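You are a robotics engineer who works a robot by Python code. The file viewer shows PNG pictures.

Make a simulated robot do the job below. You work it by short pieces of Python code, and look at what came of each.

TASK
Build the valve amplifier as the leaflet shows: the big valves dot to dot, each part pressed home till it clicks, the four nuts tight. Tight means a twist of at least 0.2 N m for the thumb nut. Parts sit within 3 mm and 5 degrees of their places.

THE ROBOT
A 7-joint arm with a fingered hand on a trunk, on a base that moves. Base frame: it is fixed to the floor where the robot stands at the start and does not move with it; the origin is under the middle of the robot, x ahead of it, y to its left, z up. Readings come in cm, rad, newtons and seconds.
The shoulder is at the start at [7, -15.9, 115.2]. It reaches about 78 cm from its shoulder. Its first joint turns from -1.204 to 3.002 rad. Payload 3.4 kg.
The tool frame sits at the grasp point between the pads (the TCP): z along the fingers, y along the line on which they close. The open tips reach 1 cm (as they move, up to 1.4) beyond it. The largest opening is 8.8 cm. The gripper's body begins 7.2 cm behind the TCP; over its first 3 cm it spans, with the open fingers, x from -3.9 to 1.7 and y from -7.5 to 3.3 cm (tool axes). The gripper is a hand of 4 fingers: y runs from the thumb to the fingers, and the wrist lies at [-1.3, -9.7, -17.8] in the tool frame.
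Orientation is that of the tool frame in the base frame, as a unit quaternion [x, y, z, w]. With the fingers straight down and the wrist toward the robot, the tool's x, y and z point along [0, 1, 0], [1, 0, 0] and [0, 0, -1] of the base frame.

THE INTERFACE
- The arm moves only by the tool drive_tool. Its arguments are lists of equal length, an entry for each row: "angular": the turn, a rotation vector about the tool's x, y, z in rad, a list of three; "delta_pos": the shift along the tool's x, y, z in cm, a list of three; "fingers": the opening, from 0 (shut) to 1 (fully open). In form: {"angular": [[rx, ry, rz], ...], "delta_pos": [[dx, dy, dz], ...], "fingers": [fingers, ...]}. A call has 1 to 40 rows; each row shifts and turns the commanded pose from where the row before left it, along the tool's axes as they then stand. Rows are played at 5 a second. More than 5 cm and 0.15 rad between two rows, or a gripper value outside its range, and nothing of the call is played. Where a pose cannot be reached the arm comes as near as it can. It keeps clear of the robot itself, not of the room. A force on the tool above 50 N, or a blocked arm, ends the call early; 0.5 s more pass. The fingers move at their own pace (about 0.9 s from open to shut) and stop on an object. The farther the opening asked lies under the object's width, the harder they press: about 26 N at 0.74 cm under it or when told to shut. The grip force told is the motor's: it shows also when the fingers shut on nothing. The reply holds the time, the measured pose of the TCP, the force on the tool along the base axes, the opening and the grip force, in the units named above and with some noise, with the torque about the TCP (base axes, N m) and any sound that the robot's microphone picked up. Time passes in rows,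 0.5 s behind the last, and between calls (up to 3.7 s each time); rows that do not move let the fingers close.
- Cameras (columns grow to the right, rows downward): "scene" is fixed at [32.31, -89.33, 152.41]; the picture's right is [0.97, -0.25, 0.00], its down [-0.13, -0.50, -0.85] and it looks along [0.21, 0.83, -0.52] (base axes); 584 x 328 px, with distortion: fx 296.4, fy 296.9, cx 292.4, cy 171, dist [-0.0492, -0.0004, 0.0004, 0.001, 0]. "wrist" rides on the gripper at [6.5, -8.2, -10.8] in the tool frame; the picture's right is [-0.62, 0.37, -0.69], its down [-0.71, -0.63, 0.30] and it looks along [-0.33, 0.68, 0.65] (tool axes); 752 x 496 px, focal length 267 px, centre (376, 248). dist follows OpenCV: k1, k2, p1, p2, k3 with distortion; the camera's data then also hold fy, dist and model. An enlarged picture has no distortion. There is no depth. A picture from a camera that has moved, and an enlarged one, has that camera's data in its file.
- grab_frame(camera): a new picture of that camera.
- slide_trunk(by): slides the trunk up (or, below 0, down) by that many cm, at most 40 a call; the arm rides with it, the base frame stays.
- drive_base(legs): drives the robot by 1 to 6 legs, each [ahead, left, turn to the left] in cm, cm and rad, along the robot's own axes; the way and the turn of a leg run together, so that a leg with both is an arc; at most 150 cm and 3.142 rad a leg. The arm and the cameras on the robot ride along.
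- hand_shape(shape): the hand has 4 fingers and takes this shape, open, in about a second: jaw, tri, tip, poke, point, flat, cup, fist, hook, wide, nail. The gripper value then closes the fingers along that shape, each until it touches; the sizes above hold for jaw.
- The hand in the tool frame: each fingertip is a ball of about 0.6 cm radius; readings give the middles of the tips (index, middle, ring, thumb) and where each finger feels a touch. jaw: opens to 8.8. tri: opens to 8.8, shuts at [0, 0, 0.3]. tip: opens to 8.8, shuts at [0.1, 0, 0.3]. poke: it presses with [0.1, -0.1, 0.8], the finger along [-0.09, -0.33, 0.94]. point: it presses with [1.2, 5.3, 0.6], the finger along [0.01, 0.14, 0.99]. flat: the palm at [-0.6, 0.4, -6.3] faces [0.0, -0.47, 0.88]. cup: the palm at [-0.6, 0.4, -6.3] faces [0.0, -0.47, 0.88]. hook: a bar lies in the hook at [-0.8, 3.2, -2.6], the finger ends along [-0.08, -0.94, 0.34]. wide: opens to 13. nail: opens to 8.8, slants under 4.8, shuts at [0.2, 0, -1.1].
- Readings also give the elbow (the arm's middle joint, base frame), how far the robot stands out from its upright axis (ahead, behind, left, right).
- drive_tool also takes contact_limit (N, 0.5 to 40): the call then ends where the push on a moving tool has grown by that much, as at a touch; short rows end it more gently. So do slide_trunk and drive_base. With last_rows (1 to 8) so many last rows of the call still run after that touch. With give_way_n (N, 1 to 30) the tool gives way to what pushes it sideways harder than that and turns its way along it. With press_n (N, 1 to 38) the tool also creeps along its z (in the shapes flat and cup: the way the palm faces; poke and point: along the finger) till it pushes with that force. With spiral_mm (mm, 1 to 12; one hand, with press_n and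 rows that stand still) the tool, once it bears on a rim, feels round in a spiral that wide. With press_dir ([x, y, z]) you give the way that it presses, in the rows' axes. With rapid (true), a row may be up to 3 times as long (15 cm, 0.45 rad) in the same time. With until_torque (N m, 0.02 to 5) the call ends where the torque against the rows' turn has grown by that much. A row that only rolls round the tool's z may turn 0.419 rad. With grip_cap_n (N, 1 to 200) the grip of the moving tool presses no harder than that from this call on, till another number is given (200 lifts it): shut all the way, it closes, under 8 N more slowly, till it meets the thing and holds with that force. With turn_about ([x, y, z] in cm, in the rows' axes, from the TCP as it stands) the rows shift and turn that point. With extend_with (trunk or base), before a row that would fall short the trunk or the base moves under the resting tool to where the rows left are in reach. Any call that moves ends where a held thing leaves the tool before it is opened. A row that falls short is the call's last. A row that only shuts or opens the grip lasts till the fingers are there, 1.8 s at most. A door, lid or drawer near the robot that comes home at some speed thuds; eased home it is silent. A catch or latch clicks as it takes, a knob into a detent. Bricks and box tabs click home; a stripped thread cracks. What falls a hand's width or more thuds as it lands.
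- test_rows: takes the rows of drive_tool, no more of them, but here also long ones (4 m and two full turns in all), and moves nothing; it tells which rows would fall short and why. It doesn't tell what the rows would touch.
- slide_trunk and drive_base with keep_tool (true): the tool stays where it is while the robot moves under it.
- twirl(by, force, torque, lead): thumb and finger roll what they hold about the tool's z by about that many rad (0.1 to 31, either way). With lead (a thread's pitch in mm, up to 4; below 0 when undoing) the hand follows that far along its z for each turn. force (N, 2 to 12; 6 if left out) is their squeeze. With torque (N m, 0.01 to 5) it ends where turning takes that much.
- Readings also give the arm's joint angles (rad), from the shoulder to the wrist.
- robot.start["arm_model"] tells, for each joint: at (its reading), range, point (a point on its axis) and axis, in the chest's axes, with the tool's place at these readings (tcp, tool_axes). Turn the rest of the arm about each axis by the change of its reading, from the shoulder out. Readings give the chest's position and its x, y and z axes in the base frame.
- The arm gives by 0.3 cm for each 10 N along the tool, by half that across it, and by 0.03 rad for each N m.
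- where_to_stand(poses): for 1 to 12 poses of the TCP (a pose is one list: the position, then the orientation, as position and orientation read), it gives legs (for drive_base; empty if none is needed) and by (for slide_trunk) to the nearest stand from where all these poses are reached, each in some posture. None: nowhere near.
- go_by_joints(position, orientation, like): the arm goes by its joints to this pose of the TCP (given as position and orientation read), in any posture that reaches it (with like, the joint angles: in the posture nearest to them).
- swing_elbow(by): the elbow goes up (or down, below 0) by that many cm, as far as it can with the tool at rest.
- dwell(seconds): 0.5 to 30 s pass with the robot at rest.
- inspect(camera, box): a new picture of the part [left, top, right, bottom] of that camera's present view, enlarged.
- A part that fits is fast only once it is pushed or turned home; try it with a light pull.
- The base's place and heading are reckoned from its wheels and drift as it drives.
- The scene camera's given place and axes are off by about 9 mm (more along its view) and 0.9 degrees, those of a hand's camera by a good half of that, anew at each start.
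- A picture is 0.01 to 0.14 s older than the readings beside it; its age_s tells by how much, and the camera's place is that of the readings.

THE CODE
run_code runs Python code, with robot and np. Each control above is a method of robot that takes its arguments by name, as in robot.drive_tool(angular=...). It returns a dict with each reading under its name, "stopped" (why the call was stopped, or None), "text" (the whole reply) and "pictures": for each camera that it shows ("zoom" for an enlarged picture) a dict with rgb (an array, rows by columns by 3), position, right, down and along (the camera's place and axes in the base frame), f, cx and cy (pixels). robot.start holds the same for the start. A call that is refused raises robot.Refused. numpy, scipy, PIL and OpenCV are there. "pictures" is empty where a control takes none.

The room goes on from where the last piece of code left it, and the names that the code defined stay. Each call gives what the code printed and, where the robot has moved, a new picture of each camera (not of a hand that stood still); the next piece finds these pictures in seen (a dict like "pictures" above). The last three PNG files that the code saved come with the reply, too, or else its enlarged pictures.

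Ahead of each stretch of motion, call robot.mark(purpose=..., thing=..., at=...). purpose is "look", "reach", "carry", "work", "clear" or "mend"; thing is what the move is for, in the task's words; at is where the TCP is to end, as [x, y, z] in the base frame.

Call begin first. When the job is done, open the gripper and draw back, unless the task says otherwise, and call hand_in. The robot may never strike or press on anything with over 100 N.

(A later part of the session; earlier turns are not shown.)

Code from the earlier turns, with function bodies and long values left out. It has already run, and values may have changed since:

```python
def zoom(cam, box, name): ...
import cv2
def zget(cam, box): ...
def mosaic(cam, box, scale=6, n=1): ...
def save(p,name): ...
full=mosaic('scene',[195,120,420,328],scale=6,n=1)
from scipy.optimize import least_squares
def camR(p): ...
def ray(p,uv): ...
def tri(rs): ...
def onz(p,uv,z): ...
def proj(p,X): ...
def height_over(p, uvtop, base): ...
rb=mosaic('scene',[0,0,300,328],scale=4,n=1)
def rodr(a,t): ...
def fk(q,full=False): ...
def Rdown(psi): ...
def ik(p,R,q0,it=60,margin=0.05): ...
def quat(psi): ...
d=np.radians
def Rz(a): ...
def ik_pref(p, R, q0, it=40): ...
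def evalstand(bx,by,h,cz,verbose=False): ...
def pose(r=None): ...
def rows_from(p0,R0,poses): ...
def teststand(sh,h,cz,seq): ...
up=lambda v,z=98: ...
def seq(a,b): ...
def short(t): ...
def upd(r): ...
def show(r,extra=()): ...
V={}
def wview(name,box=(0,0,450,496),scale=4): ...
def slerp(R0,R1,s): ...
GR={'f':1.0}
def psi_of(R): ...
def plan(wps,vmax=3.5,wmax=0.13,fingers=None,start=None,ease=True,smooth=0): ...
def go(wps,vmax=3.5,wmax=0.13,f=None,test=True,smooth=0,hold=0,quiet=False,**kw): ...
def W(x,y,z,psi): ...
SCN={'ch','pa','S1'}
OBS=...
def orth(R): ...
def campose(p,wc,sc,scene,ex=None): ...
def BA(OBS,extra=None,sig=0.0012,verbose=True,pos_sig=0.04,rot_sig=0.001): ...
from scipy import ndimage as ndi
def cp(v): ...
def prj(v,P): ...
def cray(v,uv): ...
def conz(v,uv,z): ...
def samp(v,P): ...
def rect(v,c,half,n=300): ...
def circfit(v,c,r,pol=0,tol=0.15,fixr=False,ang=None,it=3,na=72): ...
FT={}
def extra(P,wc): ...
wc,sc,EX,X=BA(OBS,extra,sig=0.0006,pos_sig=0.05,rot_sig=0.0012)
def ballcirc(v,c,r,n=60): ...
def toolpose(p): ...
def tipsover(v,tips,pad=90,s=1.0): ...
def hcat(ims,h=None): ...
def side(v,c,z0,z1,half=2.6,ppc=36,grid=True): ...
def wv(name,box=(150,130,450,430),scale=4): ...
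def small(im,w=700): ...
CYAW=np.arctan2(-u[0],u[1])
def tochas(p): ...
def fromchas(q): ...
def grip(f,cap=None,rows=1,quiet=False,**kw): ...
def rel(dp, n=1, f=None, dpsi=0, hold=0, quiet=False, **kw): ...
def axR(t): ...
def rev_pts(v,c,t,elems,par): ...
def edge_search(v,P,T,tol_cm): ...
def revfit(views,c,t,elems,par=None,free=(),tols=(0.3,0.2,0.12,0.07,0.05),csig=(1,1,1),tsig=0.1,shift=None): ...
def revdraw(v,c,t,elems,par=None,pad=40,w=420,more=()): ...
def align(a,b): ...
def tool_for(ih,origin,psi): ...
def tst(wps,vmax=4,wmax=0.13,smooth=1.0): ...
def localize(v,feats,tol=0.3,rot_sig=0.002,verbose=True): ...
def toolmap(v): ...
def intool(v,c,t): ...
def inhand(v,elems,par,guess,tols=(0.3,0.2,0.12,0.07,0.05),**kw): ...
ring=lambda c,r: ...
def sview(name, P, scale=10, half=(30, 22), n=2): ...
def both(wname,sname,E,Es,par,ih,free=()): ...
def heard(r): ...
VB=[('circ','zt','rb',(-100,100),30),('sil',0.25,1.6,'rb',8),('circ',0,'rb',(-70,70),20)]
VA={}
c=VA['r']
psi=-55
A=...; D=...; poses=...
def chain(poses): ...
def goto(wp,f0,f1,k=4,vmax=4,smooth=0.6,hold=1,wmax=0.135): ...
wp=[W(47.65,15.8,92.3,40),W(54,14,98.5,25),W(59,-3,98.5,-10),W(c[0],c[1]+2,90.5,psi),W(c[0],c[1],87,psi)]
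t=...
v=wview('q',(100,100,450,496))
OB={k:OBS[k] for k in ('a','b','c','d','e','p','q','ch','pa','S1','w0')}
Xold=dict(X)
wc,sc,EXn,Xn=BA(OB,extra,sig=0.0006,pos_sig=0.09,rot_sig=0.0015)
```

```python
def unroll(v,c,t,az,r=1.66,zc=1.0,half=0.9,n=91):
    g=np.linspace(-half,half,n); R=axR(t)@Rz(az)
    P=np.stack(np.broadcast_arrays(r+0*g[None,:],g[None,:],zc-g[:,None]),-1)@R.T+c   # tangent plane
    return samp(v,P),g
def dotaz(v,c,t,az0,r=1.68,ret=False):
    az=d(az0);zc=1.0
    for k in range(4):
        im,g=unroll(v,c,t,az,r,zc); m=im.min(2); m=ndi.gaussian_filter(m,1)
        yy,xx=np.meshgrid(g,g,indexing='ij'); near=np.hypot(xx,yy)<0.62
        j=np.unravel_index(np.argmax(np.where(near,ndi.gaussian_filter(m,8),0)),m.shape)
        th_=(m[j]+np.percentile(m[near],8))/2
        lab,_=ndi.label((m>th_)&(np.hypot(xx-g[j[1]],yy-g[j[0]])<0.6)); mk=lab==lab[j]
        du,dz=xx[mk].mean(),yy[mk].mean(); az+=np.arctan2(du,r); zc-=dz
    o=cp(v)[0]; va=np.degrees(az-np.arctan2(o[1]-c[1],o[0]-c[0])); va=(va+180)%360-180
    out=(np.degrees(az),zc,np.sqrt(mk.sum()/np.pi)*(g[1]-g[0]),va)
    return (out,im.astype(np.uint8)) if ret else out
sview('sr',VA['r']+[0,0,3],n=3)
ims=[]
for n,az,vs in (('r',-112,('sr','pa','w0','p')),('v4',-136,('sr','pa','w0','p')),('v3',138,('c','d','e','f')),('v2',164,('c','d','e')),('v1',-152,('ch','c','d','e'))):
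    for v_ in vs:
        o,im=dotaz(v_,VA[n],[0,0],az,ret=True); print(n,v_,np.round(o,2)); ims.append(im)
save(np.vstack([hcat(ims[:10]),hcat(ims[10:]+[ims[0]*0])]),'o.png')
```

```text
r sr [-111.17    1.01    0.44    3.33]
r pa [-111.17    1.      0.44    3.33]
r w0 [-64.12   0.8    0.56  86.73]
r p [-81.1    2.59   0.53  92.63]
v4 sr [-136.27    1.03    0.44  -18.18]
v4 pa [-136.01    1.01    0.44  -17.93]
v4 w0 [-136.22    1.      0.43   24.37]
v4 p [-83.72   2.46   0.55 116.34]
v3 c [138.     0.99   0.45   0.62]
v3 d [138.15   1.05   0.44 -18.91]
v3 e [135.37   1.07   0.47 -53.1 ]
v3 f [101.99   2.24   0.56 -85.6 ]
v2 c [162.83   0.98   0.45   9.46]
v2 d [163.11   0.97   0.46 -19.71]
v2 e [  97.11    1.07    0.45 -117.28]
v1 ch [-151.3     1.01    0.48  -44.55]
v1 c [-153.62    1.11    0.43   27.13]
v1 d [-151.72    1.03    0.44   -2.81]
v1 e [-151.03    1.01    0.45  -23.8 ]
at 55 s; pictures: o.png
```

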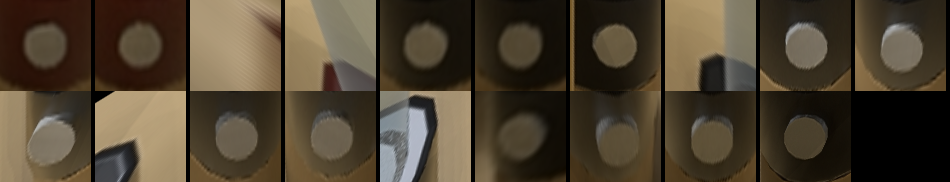

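```python
DAZ={'r':-111.2,'v4':-136.2,'v3':138.0,'v2':163.0,'v1':-151.6}
VP={'zt':1.96,'rb':1.632}
c,t,pr,q=revfit(['q'],VA['r'],[0,0],VB,VP,csig=(1,1,0.002),tsig=0.001,tols=(0.2,0.12,0.07,0.05)); print(c-VA['r'],q)
p,R=toolmap('q'); print(p)
r=rel([VA['r'][0]-p[0],VA['r'][1]-p[1],81.55-p[2]],n=5,hold=1)
v=wv('p2'); p,R=toolpose(v); c2,t,pr_,q=revfit(['p2'],VA['r'],[0,0],VB,VP,csig=(1,1,0.002),tsig=0.001); print('rel',c2-p,q)
im0=revdraw('p2',c2,t,VB,VP,pad=200,w=450)
if np.hypot(*(c2-p)[:2])<0.25:
    r=grip(0,cap=18)
    robot.mark(purpose='carry',thing='red valve',at=[54.25,22.8,87.8])
    r=rel([0,0,3.2],n=4); print(r['fingertips'])
    v=wv('g'); sview('sc',VA['r']+[0,0,6],n=3)
    save(hcat([im0,small(v,450),small(V['sc'],700)]),'o.png')
```

```text
[ 0.004  0.033 -0.   ] (0.0163, 0.59)
[ 64.018 -23.221  87.158]
t 57.5 p [ 64.   -23.34  81.33] psi -55.09 tilt [-0.034  0.109] F [-0.1, 0.1, 0.5] T [0.0, -0.02, 0.0] w 5.81 g 0.0 stop None
    joints allow a turn about the tool's z of [0.0, -2.618]
rel [-0.111 -0.062 -5.052] (0.0159, 0.62)
t 59.1 p [ 64.   -23.31  81.33] psi -55.09 tilt [-0.034  0.109] F [-0.3, -1.2, 0.1] T [0.0, -0.02, 0.02] w 3.15 g 18.0 stop None
    mean force [-0.09, 0.09, 0.11]
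    touch [[0.61, 1.71, 0.32], [-0.67, 1.89, 0.27], None, [0.0, -1.91, 0.19]]
    joints allow a turn about the tool's z of [0.0, -2.618]
    fingertips [[0.8, 2.09, 0.22], [-0.88, 2.15, 0.36], [-2.11, -0.6, -4.81], [0.02, -2.16, 0.19]]
t 60.4 p [ 63.77 -23.21  84.36] psi -55.09 tilt [-0.034  0.109] F [-0.1, 0.7, -0.6] T [-0.02, -0.03, -0.01] w 2.89 g 18.8 stop None
    touch [[0.64, 1.73, 0.25], [-0.67, 1.83, 0.25], None, [-0.02, -1.86, 0.25]]
    joints allow a turn about the tool's z of [0.0, -2.793]
[[0.71, 2.16, 0.33], [-0.67, 2.08, 0.29], [-2.13, -0.4, -5.56], [-0.07, -2.28, 0.14]]
at 60 s; pictures: scene, wrist, o.png
```

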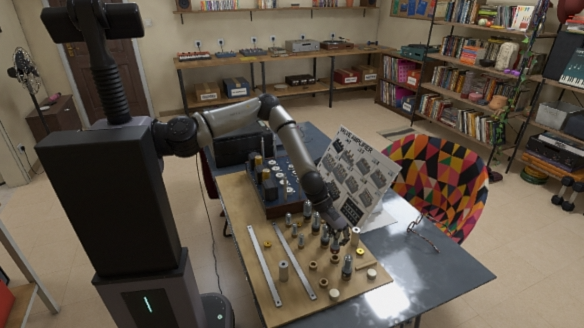

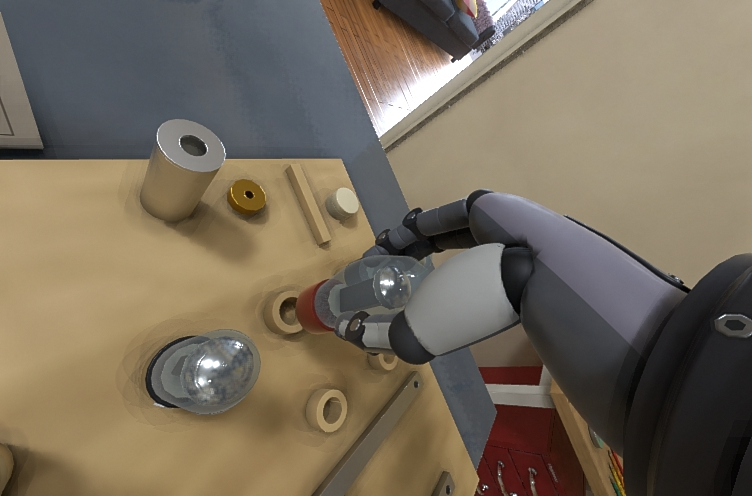

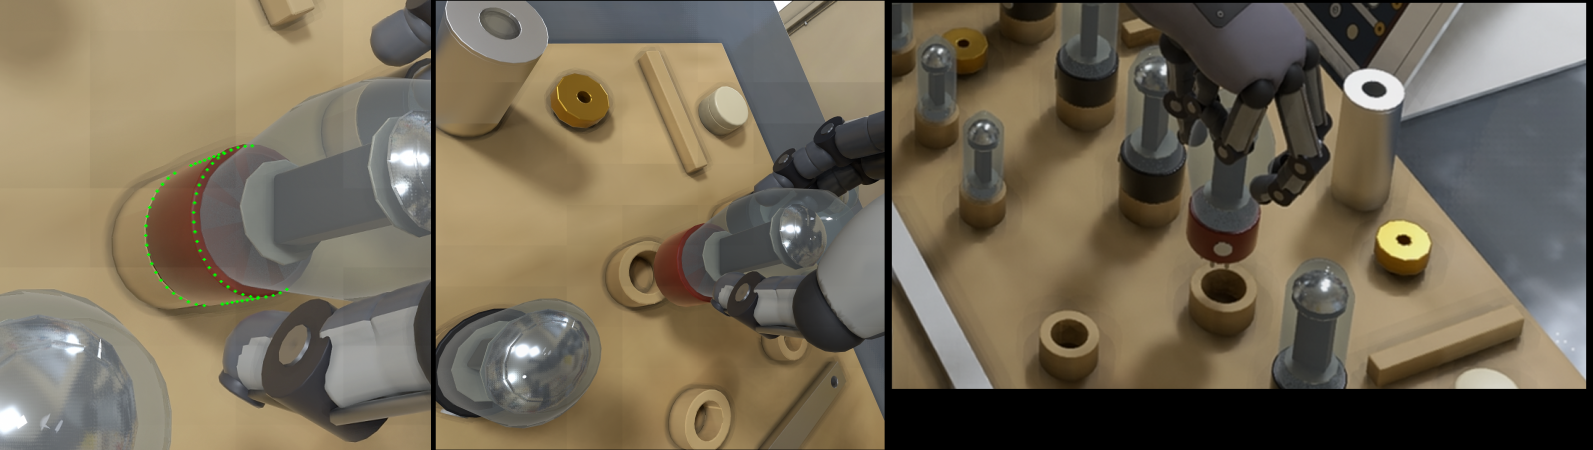

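```python
VE=[('circ','z0','rb',(-80,80),24),('sil',0.3,1.6,'rb',8),('circ','zg','rg',(-85,85),24),('circ','zs','rs',(-100,100),20),('circ','zk','rk',(-85,85),24)]
VP={'z0':0.08,'rb':1.64,'zg':2.0,'rg':1.47,'zs':2.7,'rs':1.07,'zk':6.5,'rk':1.05}
localize('p2',['can2','n4'],verbose=False); localize('g',['can2','n4'],verbose=False)
vs=['q','p2','e','f','p']
c,t,pr,q=revfit(vs,VA['r'],[0,0],VE,VP,free=tuple(VP),csig=(0.05,0.05,0.001),tsig=0.001,tols=(0.25,0.15,0.1,0.07,0.05)); print(c-VA['r'],{k:round(float(x),3) for k,x in pr.items()},q)
save(hcat([revdraw(v_,c,t,VE,pr,pad=50,w=520) for v_ in ('p2','q','p')]),'o.png')
```

```text
loc p2 [-0.033  0.06  -0.055] [0.015 0.01  0.002] res mm 0.005956319160887309 1
loc g [ 0.027  0.026 -0.033] [-0.028 -0.026  0.026] res mm 0.05070416507322697 2
[-0.007 -0.004  0.   ] {'z0': 0.011, 'rb': 1.625, 'zg': 1.922, 'rg': 1.452, 'zs': 2.848, 'rs': 1.086, 'zk': 6.55, 'rk': 1.061} (0.0112, 0.84)
at 60 s; pictures: o.png
```

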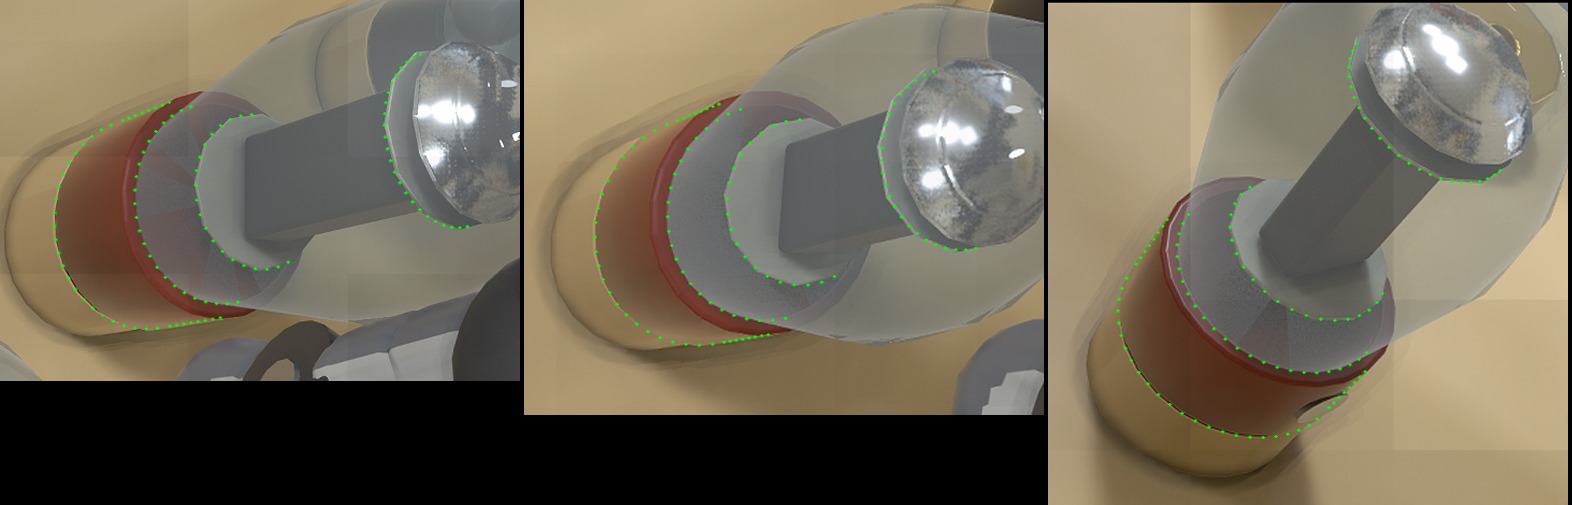

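```python
VP={k:float(x) for k,x in pr.items()}; VP['rbs']=1.62
VS=[('circ','z0','rbs',(-85,85),24),('sil',0.3,1.7,'rbs',12)]
p,R=toolmap('p2'); ih0=(R.T@(VA['r']-p),np.array([0,0,-1.])); print('before',ih0[0], 'dot rel',DAZ['r']-psi_of(R))
ih,c,t=inhand('g',VE,VP,ih0)
IH,c,t,pr=both('g','sc',VE,VS,VP,ih,free=('rbs',))
o,im=dotaz('sc',c,t,DAZ['r'],ret=True); print(o); DREL=o[0]-psi_of(toolmap('g')[1]); print('dot rel',DREL)
save(hcat([revdraw('g',c,t,VE,pr,pad=50,w=450),revdraw('sc',c,t,VS,pr,pad=50,w=350),im]),'o.png')
psi=np.degrees(CYAW)-DREL; print(psi)
tgt=tool_for(IH,X['S3']+[0,0,2.6],psi); p=pose()[0]
wp=[W(p[0],p[1]+1,93,-48),W(61,-4,101.5,5),W(57,10,101.5,45),(tgt[0]+[0,-0.5,5],tgt[1]),tgt]
print(tgt[0],tst(wp,smooth=0.8))
```

```text
before [-0.055 -0.031  4.995] dot rel -56.06365060321578
inhand [-0.113 -0.086  4.784] tilt deg [0.557 0.31 ] (0.0089, 0.84) world tilt [ 0.682 -0.005]
inhand [-0.157 -0.045  4.925] tilt deg [0.251 0.903] (0.0101, 0.83) world tilt [ 0.771 -0.667] {'rbs': 1.619}
(np.float64(-110.33745349154562), np.float64(0.9730433508811367), np.float64(0.43233270194044104), np.float64(3.89092941875154))
dot rel -55.248461396984176
61.55869010020576
[54.113 22.843 89.987] (None, 21)
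at 60 s; pictures: scene, wrist, o.png
```

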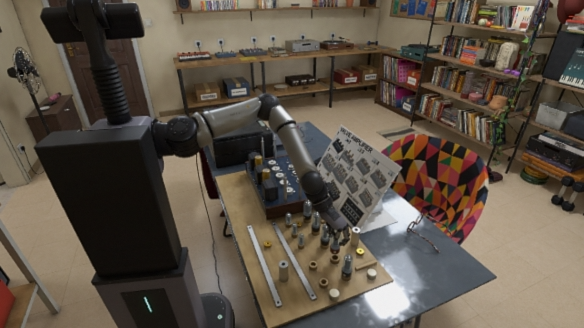

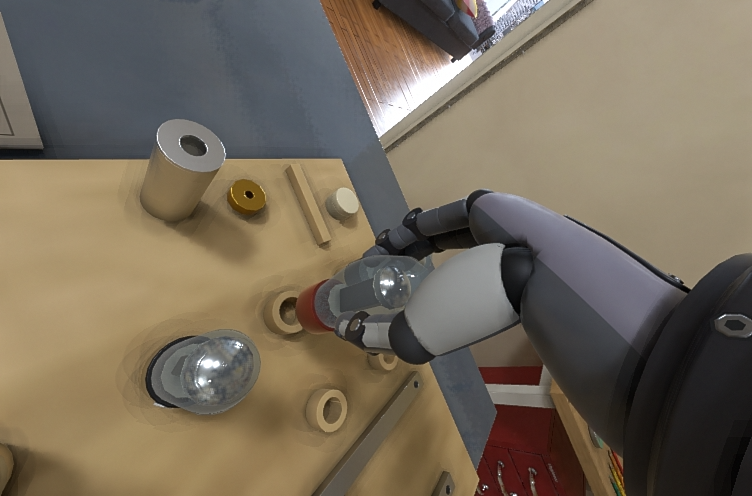

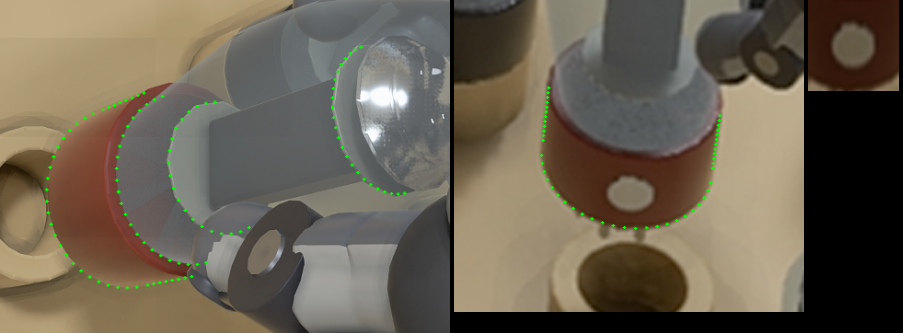

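```python
wp=[W(p[0],p[1]+1,93,-48),W(61,-4,103,5),W(57,10,103,45),(tgt[0]+[0,-0.3,5.5],tgt[1]),tgt]
r=goto(wp,0,0,smooth=0.7,hold=2); print(r['fingertips'])
def hover(sock,feats,E,Es,par,ih,depth,free=('rbs',),box=(100,100,450,496)):
    v=wview('h1',box); localize('h1',feats,verbose=False)
    sview('sc',X[sock]+[0,0,4],n=3)
    ih1,c,t=inhand('h1',E,par,ih); print('  wrist only tip',c-axR(t)[:,2]*depth-X[sock])
    ih,c,t,pr=both('h1','sc',E,Es,par,ih1,free=free); off=c-axR(t)[:,2]*depth-X[sock]; print('  tip off',off,'psi',psi_of(toolmap('h1')[1]))
    save(hcat([revdraw('h1',c,t,E,pr,pad=90,w=480,more=[ring(X[sock],FT[sock][0])]),revdraw('sc',c,t,Es,pr,pad=70,w=400,more=[ring(X[sock],FT[sock][0])])]),'o.png')
    return ih,c,t,off
IH,c,t,off=hover('S3',['S1','S2','S4','S5','s1','s2','s3',('S3',(130,270))],VE,VS,VP,IH,1.2)
```

```text
t 65.9 p [54.26 22.66 90.03] psi 61.51 tilt [0.42  0.721] F [-0.1, 0.4, -1.5] T [-0.02, -0.01, -0.04] w 2.95 g 17.9 stop None
    mean force [0.18, 0.15, -0.4]
    touch [[0.6, 1.64, 0.29], [-0.89, 1.72, 0.16], None, [0.14, -1.84, 0.21]]
    joints allow a turn about the tool's z of [4.538, -1.745]
    joint angles [1.93, 0.112, -1.122, 2.07, 2.187, -1.159, -2.011]
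    elbow [28.19, 24.37, 123.79]
[[0.76, 2.06, 0.3], [-0.83, 2.08, 0.3], [-2.13, -0.4, -5.56], [0.11, -2.23, 0.22]]
loc h1 [-0.075 -0.016  0.012] [-0.041  0.119 -0.105] res mm 0.27270664439278003 7
inhand [-0.22  -0.102  4.655] tilt deg [ 2.34  -0.421] (0.0072, 0.84) world tilt [-2.601  0.052]
  wrist only tip [ 0.201 -0.41   1.707]
inhand [-0.26  -0.049  4.826] tilt deg [1.825 0.233] (0.0142, 0.83) world tilt [-1.836  0.379] {'rbs': 1.603}
  tip off [ 0.247 -0.388  1.536] psi 61.384022548014606
at 66 s; pictures: scene, wrist, o.png
```

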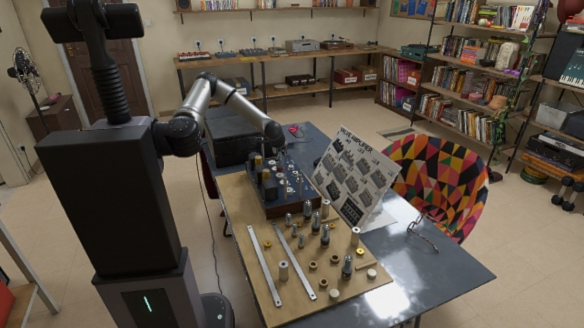

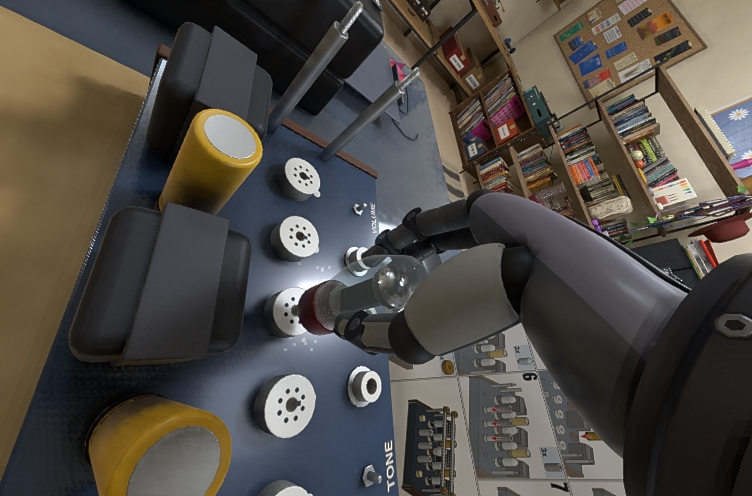

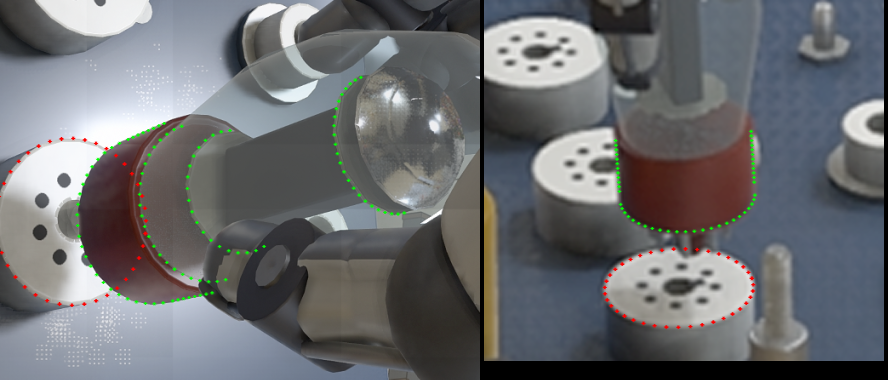

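```python
def correct(ih,origin,psi,v='h1',n=2,hold=2,gain=1.0,**kw):
    p0,R0=toolmap(v); p1,R1=tool_for(ih,origin,psi)
    poses=[(p0+(p1-p0)*s,slerp(R0,R1,s)) for s in np.linspace(0,1,n+1)[1:]]; poses+=[poses[-1]]*hold
    A,D=rows_from(p0,R0,poses)
    r=upd(robot.drive_tool(angular=A,delta_pos=D,fingers=[float(GR['f'])]*len(A),**kw)); show(r); return r
r=correct(IH,X['S3']+[0,0,1.9],psi)
IH,c,t,off=hover('S3',['S1','S2','S4','s2','s3'],VE,VS,VP,IH,1.2)
```

```text
t 66.7 p [53.97 23.14 89.19] psi 61.98 tilt [-1.724  1.139] F [0.0, -0.2, -0.4] T [-0.02, -0.01, 0.0] w 2.84 g 17.6 stop None
    mean force [-0.44, 0.32, -0.4]
    touch [[0.68, 1.74, 0.35], [-0.75, 1.74, 0.28], None, [-0.03, -1.88, 0.16]]
    joints allow a turn about the tool's z of [4.538, -1.745]
loc h1 [ 0.04  -0.137  0.006] [-0.005 -0.011 -0.034] res mm 0.027661695902328597 4
inhand [-0.219 -0.084  4.664] tilt deg [ 2.179 -0.158] (0.0078, 0.92) world tilt [-0.307 -0.294]
  wrist only tip [-0.175  0.118  0.897]
inhand [-0.246 -0.051  4.773] tilt deg [1.843 0.226] (0.0117, 0.79) world tilt [ 0.17  -0.113] {'rbs': 1.606}
  tip off [-0.149  0.133  0.787] psi 61.91991459535935
at 67 s; pictures: scene, wrist, o.png
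```

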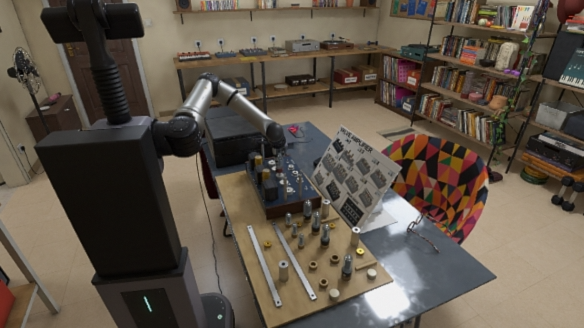

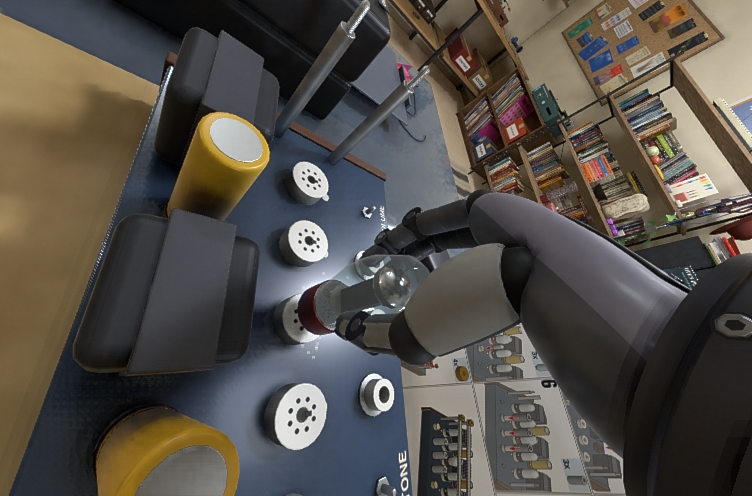

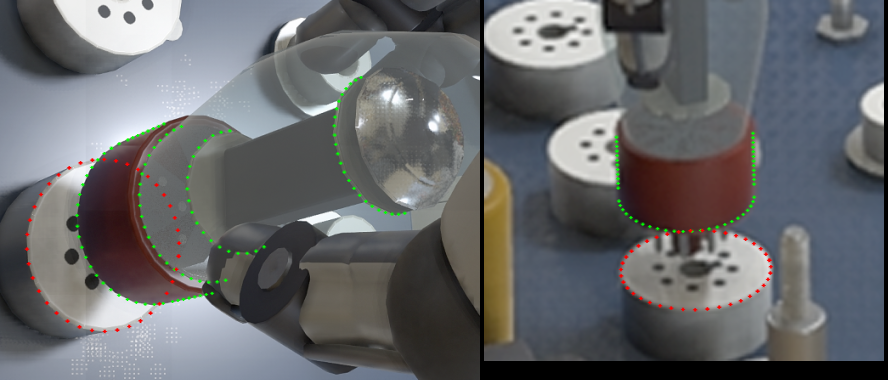

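```python
def box_pts(v,c,t,yaw,a,b,z0=2.85,z1=5.2):
    o=cp(v)[0]; R=axR(t)@Rz(yaw); ol=R.T@(o-c)
    C=np.array([[a,b],[-a,b],[-a,-b],[a,-b]]);N=np.array([[0,1],[-1,0],[0,-1],[1,0]])
    vis=[(N[i]@(ol[:2]-C[i]))>0.12*np.linalg.norm(ol[:2]) for i in range(4)]; vis0=[(N[i]@(ol[:2]-C[i]))>0 for i in range(4)]
    return R,C,vis,vis0
def boxfit(v,c,t,yaw,a,b,free=False,zs=2.85):
    R,C,vis,vis0=box_pts(v,c,t,d(yaw),a,b)
    def pts(x):
        a_,b_=(x[1],x[2]) if free else (a,b); R=axR(t)@Rz(x[0]); C=np.array([[a_,b_],[-a_,b_],[-a_,-b_],[a_,-b_]]);P=[];T=[]
        for i in range(4):
            j=(i+1)%4
            if vis[i]:
                for s in np.linspace(0.15,0.85,14): P.append(np.r_[C[i]+(C[j]-C[i])*s,zs]);T.append(np.r_[C[j]-C[i],0])
            if vis0[i]!=vis0[i-1]:
                for z in np.linspace(3.0,4.8,10): P.append(np.r_[C[i],z]);T.append([0,0,1.])
        return np.array(P)@R.T+c+np.r_[x[3:5],0],np.array(T)@R.T
    x=np.array([d(yaw),a,b,0,0])
    for tol in (0.12,0.08,0.05):
        e,nn,ppc,ok=edge_search(v,*pts(x),tol)
        f=lambda x:np.r_[(((prj(v,pts(x)[0])-e)*nn).sum(1)/ppc)[ok],(x[1:3]-[a,b])*0.01,x[3:5]*0.3]
        s=least_squares(f,x,loss='cauchy',f_scale=0.01);x=s.x
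    return np.degrees(x[0]),x[1:],np.median(np.abs(s.fun)),pts(x)[0]
ims=[]
for v_ in ('p2','q','p','f'):
    y,ab,e,P=boxfit(v_,VA['r'],[0,0],-111.2,0.35,0.65,free=True); print(v_,y,ab,e)
    if v_ in('p2','p'): ims.append(revdraw(v_,VA['r'],[0,0],VE,VP,pad=10,w=400,more=[P]))
save(hcat(ims),'o.png')
```

```text
p2 -110.22134555227171 [ 0.364  0.7   -0.02  -0.101] 0.0012489970000565493
q -110.37744224948922 [ 0.383  0.69  -0.004 -0.057] 0.002354477957120204
p -111.07569488775906 [ 0.304  0.784 -0.032 -0.016] 0.0009119266468236849
f -94.8800902009029 [ 0.6    0.763 -0.003 -0.009] 0.001753853246886681
at 67 s; pictures: o.png
```

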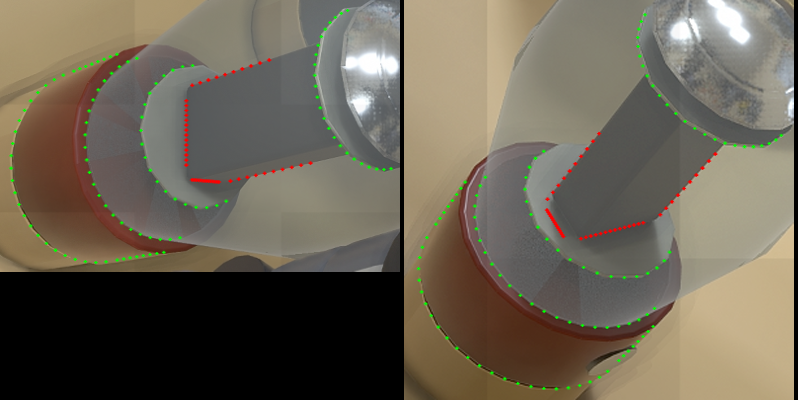

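```python
y,ab,e,P=boxfit('h1',c,t,6.3,0.4,0.7,free=True); print(y,ab,e)
save(revdraw('h1',c,t,VE,VP,pad=10,w=400,more=[P]),'o.png')
dy=np.clip(np.degrees(CYAW)+0.7-y,-5,5); print('dpsi',dy)
r=rel([0.13,-0.11,-0.25],n=1,hold=2,dpsi=dy)
v=wview('h1',(100,100,450,496)); localize('h1',['S1','S2','S4','s2','s3'],verbose=False)
p,R=toolmap('h1'); tip=p+R@(IH[0]-IH[1]*1.2); print('tip off',tip-X['S3'])
```

```text
7.312296415289401 [0.483 0.65  0.112 0.037] 0.00460924995879183
dpsi -0.302067712067819
t 67.5 p [54.12 23.07 88.83] psi 61.39 tilt [-1.689  1.258] F [-0.3, -0.6, 0.9] T [-0.02, -0.01, -0.01] w 2.84 g 17.9 stop None
    mean force [0.02, -0.09, -0.92]
    touch [[0.68, 1.75, 0.35], [-0.67, 1.83, 0.34], None, [0.02, -1.84, 0.29]]
    joints allow a turn about the tool's z of [4.538, -1.745]
loc h1 [ 0.094  0.021 -0.012] [ 0.038 -0.019 -0.048] res mm 0.05031887454858646 4
tip off [-0.052  0.042  0.44 ]
at 68 s; pictures: scene, wrist, o.png
```

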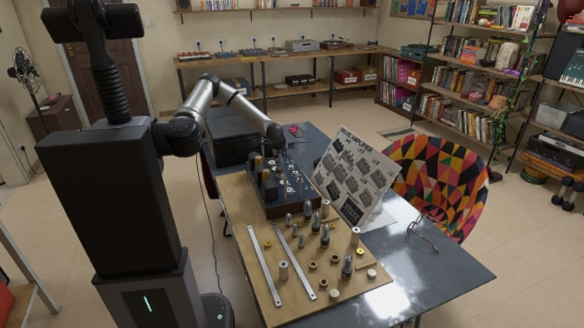

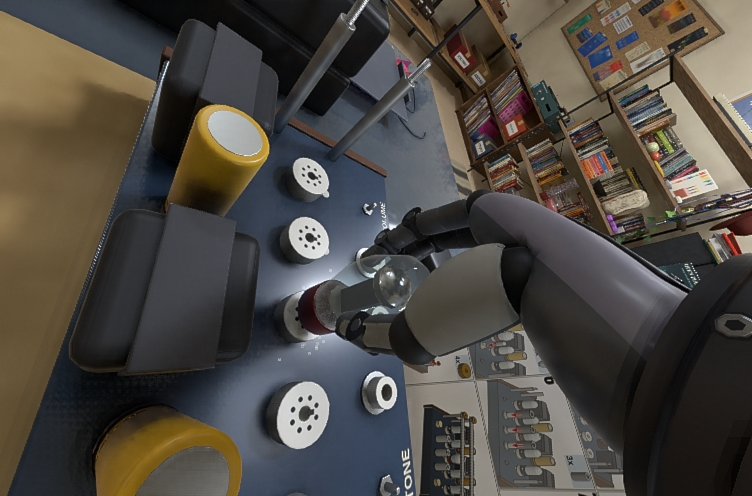

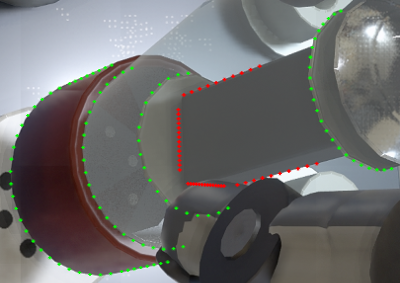

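```python
robot.mark(purpose='work',thing='press the red valve home',at=[54.15,23.05,87.1])
def lower(dxy,depth,n=6,lim=5):
    p,R=pose(); rows=[R.T@np.array([dxy[0],dxy[1],-depth/n])]+[R.T@np.array([0,0,-depth/n])]*(n-1)
    r=upd(robot.drive_tool(angular=[[0,0,0]]*n,delta_pos=[[float(x) for x in q] for q in rows],fingers=[float(GR['f'])]*n,contact_limit=lim)); show(r); return p[2]-pose()[0][2]
def gap(sock,feats,E,par,ih):
    v=wview('h2',(100,100,450,496)); localize('h2',feats,verbose=False)
    ih,c,t=inhand('h2',E,par,ih); print('origin over seat',c-X[sock]); save(revdraw('h2',c,t,E,par,pad=100,w=400),'o.png'); return ih,c-X[sock]
dn=lower([0.04,-0.03],1.8); print('down',dn)
ih,g=gap('S3',['S1','S2','S4','s2','s3'],VE,VP,IH)
if g[2]<0.8:
    r=grip(0,rows=9,press_n=20)
    ih,g=gap('S3',['S1','S2','S4','s2','s3'],VE,VP,ih)
```

```text
t 69.6 p [54.19 22.81 87.42] psi 61.51 tilt [-1.802  1.285] F [-2.8, -0.1, -0.7] T [0.0, 0.01, 0.04] w 2.85 g 17.4 stop stopped in row 6: the force on the tool changed by as much as was asked; the commanded pose now lies on the row's line, as far along as the tool got
    touch [[0.66, 1.73, 0.29], [-0.74, 1.71, 0.21], None, [0.08, -1.89, 0.2]]
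    joints allow a turn about the tool's z of [4.712, -1.745]
    heard snap
    stopped in row 6 the force on the tool changed by as much as was asked; the commanded pose now lies on the row's line, as far along as the tool got
down 1.4099999999999966
loc h2 [-0.011 -0.01   0.071] [0.05  0.026 0.039] res mm 0.2673982665538774 5
inhand [-0.168 -0.154  5.027] tilt deg [0.708 2.086] (0.0127, 0.76) world tilt [2.216 1.017]
origin over seat [-0.129 -0.046 -0.079]
t 71.6 p [54.2  22.92 87.01] psi 61.39 tilt [-1.521  1.452] F [-2.1, -1.1, 18.0] T [-0.03, -0.01, 0.03] w 2.95 g 18.2 stop None
    mean force [-1.52, -0.6, 14.69]
    touch [[0.67, 1.7, 0.24], [-0.69, 1.72, 0.14], None, [0.12, -1.88, 0.26]]
    joints allow a turn about the tool's z of [4.712, -1.745]
    fingertips [[0.82, 1.84, 0.29], [-0.77, 2.0, 0.26], [-2.13, -0.4, -5.56], [0.07, -2.26, 0.25]]
loc h2 [ 0.016 -0.02  -0.027] [ 0.052  0.025 -0.003] res mm 0.05314341867689384 4
inhand [-0.189 -0.206  4.508] tilt deg [1.281 1.559] (0.0144, 0.71) world tilt [1.095 0.509]
origin over seat [-0.103 -0.044  0.053]
at 72 s; pictures: scene, wrist, o.png
```

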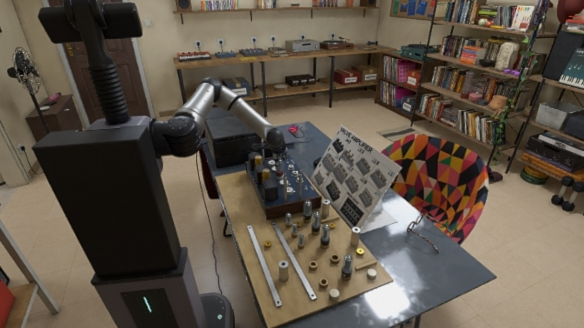

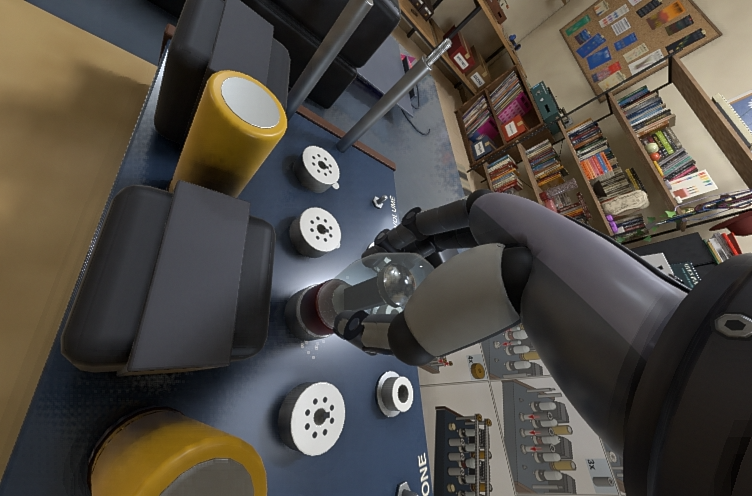

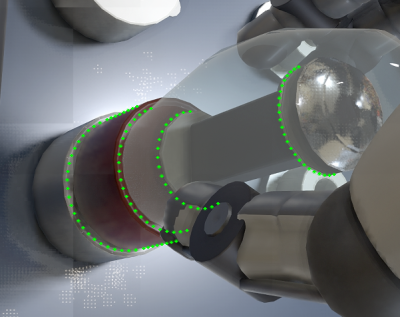

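```python
r=rel([0,0,0.85],n=2,quiet=True)
robot.mark(purpose='clear',thing='red valve',at=[54.2,22.9,94])
r=grip(0.62)
v=wview('hh',(290,150,752,496),scale=2); p,R=toolpose(v)
def toolplane(v,x,ppc=36):
    p,R=toolmap(v) if v not in SCN else pose()
    ys=np.arange(-9,8,1/ppc); zs=np.arange(-11,2,1/ppc)
    P=np.stack(np.broadcast_arrays(x+0*ys[None,:],ys[None,:],zs[:,None]),-1)@R.T+p
    im=(255*(samp(v,P)/255)**0.6).astype(np.uint8).copy()
    for y in range(-8,8):
        for z in range(-10,2): cv2.circle(im,(int((y+9)*ppc),int((z+11)*ppc)),2 if y*z else 3,(0,255,0) if y*z else (255,0,0),-1)
    return im
localize('hh',['S4','s3'],verbose=False) if False else None
save(hcat([toolplane('hh',0.9),toolplane('h2',0.9)]),'o.png')
def seqv(n,sock,pp,pl):
    c=VA[n]; s=X[sock]; m=(pp+pl)/2
    return [W(54.2,22.9,97,61),W(59,0,99,(61+pp)/2),W(c[0],c[1],90,pp),W(c[0],c[1],82.2,pp),W(c[0],c[1],93,pp),W(61,(c[1]+5)/2,103,pp+(pl-pp)*0.33),W(58,8,103,pp+(pl-pp)*0.66),W(s[0],s[1],100,pl),W(s[0],s[1],88,pl)]
for n,rot,sock,pls in (('v4',142.5,'S2',(20,40,60,80,96)),('v1',157.9,'S1',(6,20,40,60,80,96)),('v4',142.5,'S1',(6,20,96)),('v3',-131.7,'S4',(-80,-60,-40,-20,0)),('v2',-156.7,'S5',(-84,-60,-30,-10,6)),('v3',-131.7,'S5',(-84,-10,6)),('v2',-156.7,'S4',(-80,-60,-40))):
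    for pl in pls:
        try: print(n,sock,round(pl-rot),pl,chain(seqv(n,sock,pl-rot,pl)))
        except Exception as e: print(n,sock,pl,e)
```

```text
t 73.9 p [54.24 23.08 86.95] psi 61.40 tilt [-1.717  1.147] F [0.2, 0.0, -0.4] T [-0.08, -0.02, 0.0] w 5.36 g 0.0 stop None
    mean force [-0.41, -0.23, 0.38]
    joints allow a turn about the tool's z of [4.712, -1.745]
    fingertips [[0.7, 3.27, 0.28], [-0.71, 3.32, 0.27], [-2.07, -0.55, -4.71], [0.06, -3.4, 0.15]]
v4 S2 -122 20 None
v4 S2 -102 40 None
v4 S2 -82 60 None
v4 S2 -62 80 None
v4 S2 -46 96 None
v1 S1 -152 6 None
v1 S1 -138 20 None
v1 S1 -118 40 None
v1 S1 -98 60 None
v1 S1 -78 80 None
v1 S1 -62 96 None
v4 S1 -136 6 None
v4 S1 -122 20 None
v4 S1 -46 96 None
v3 S4 52 -80 None
v3 S4 72 -60 None
v3 S4 92 -40 None
v3 S4 112 -20 None
v3 S4 132 0 ('3, 4, 5', 'joint 1, 7 at its end (1 is ', '1.3 cm and 0.052 rad')
v2 S5 73 -84 None
v2 S5 97 -60 None
v2 S5 127 -30 None
v2 S5 147 -10 ('3, 4, 5', 'joint 1, 7 at its end (1 is ', '0.8 cm and 0.052 rad')
v2 S5 163 6 ('3, 4, 5, 6', 'joint 1, 7 at its end (1 is ', '3.3 cm and 0.227 rad')
v3 S5 48 -84 None
v3 S5 122 -10 None
v3 S5 138 6 ('3, 4, 5', 'joint 1, 7 at its end (1 is ', '3.0 cm and 0.105 rad')
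v2 S4 77 -80 None
v2 S4 97 -60 None
v2 S4 117 -40 None
at 74 s; pictures: scene, wrist, o.png
```

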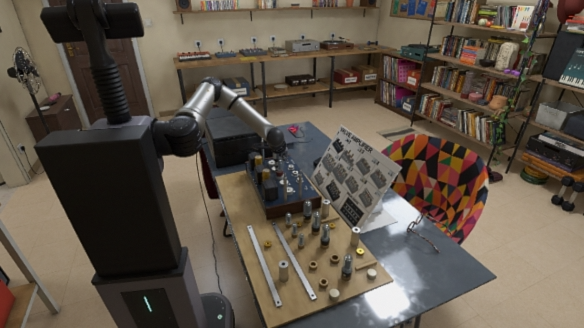

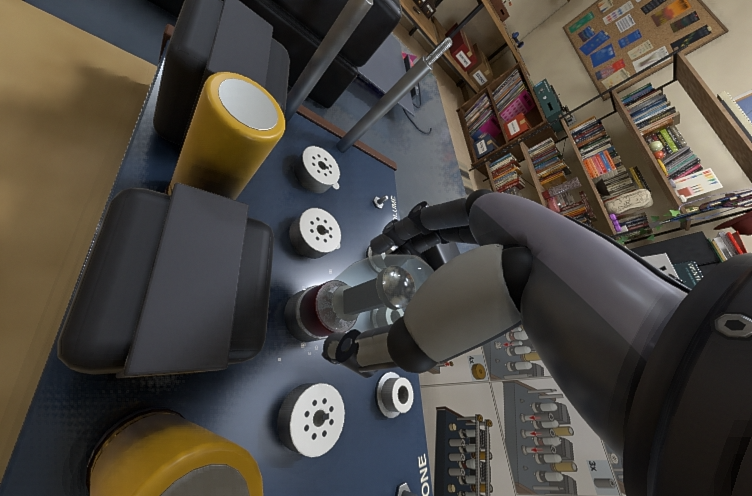

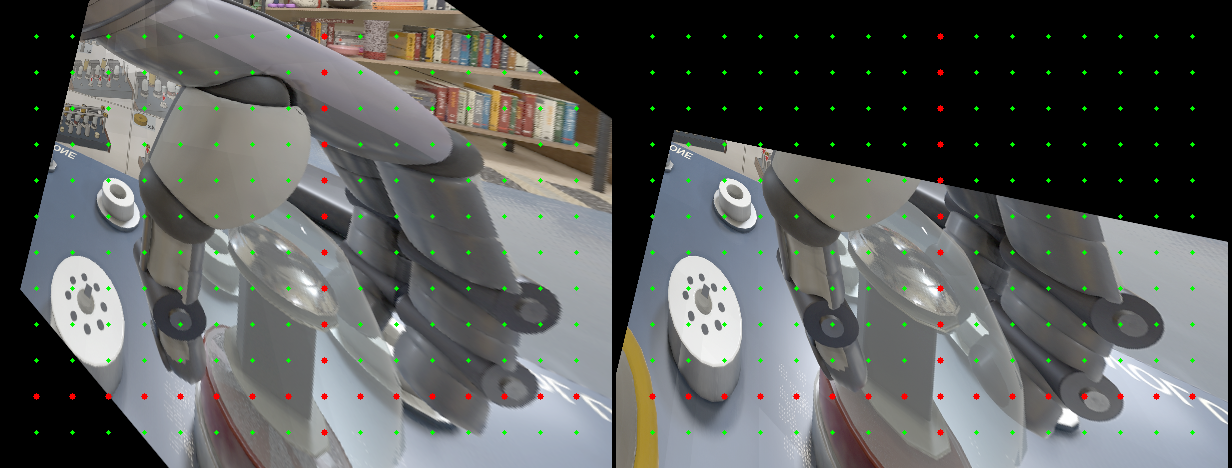

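```python
V['hs']=mosaic('scene',[225,95,325,185],scale=8); SCN.add('hs'); V['rb']=rb; SCN.add('rb'); V['full']=full; SCN.add('full')
HP={'hs':pose(),'full':toolmap('w0'),'S1':toolmap('a')}
def axes_on(v,pts,pad=30,w=650):
    p,R=HP[v]; im=(255*(V[v]['rgb']/255.)**0.6).astype(np.uint8).copy(); al=[]
    for q,rad in pts:
        uv=ballcirc(v,p+R@np.array(q,float),rad); al.append(uv); cv2.polylines(im,[np.round(uv).astype(np.int32)],True,(0,255,0),1,cv2.LINE_AA)
    al=np.vstack(al); l,t=np.maximum(al.min(0)-pad,0).astype(int); r_,b=(al.max(0)+pad).astype(int); im=im[t:b,l:r_]
    return cv2.resize(im,None,fx=w/max(im.shape[:2]),fy=w/max(im.shape[:2]),interpolation=cv2.INTER_CUBIC)
pts=[((0,0,0),0.3),((6.5,-8.2,-10.8),0.5),((-1.3,-9.7,-17.8),4.5),((-1.3,-6.3,-13.3),4.2),((-1.1,-2.5,-9.8),2.6),((-1,1.5,-7.5),2.6)]
save(hcat([axes_on('hs',pts,90),axes_on('full',pts,60),axes_on('S1',pts,90,500)]),'o.png')
```

```text
at 74 s; pictures: o.png
```

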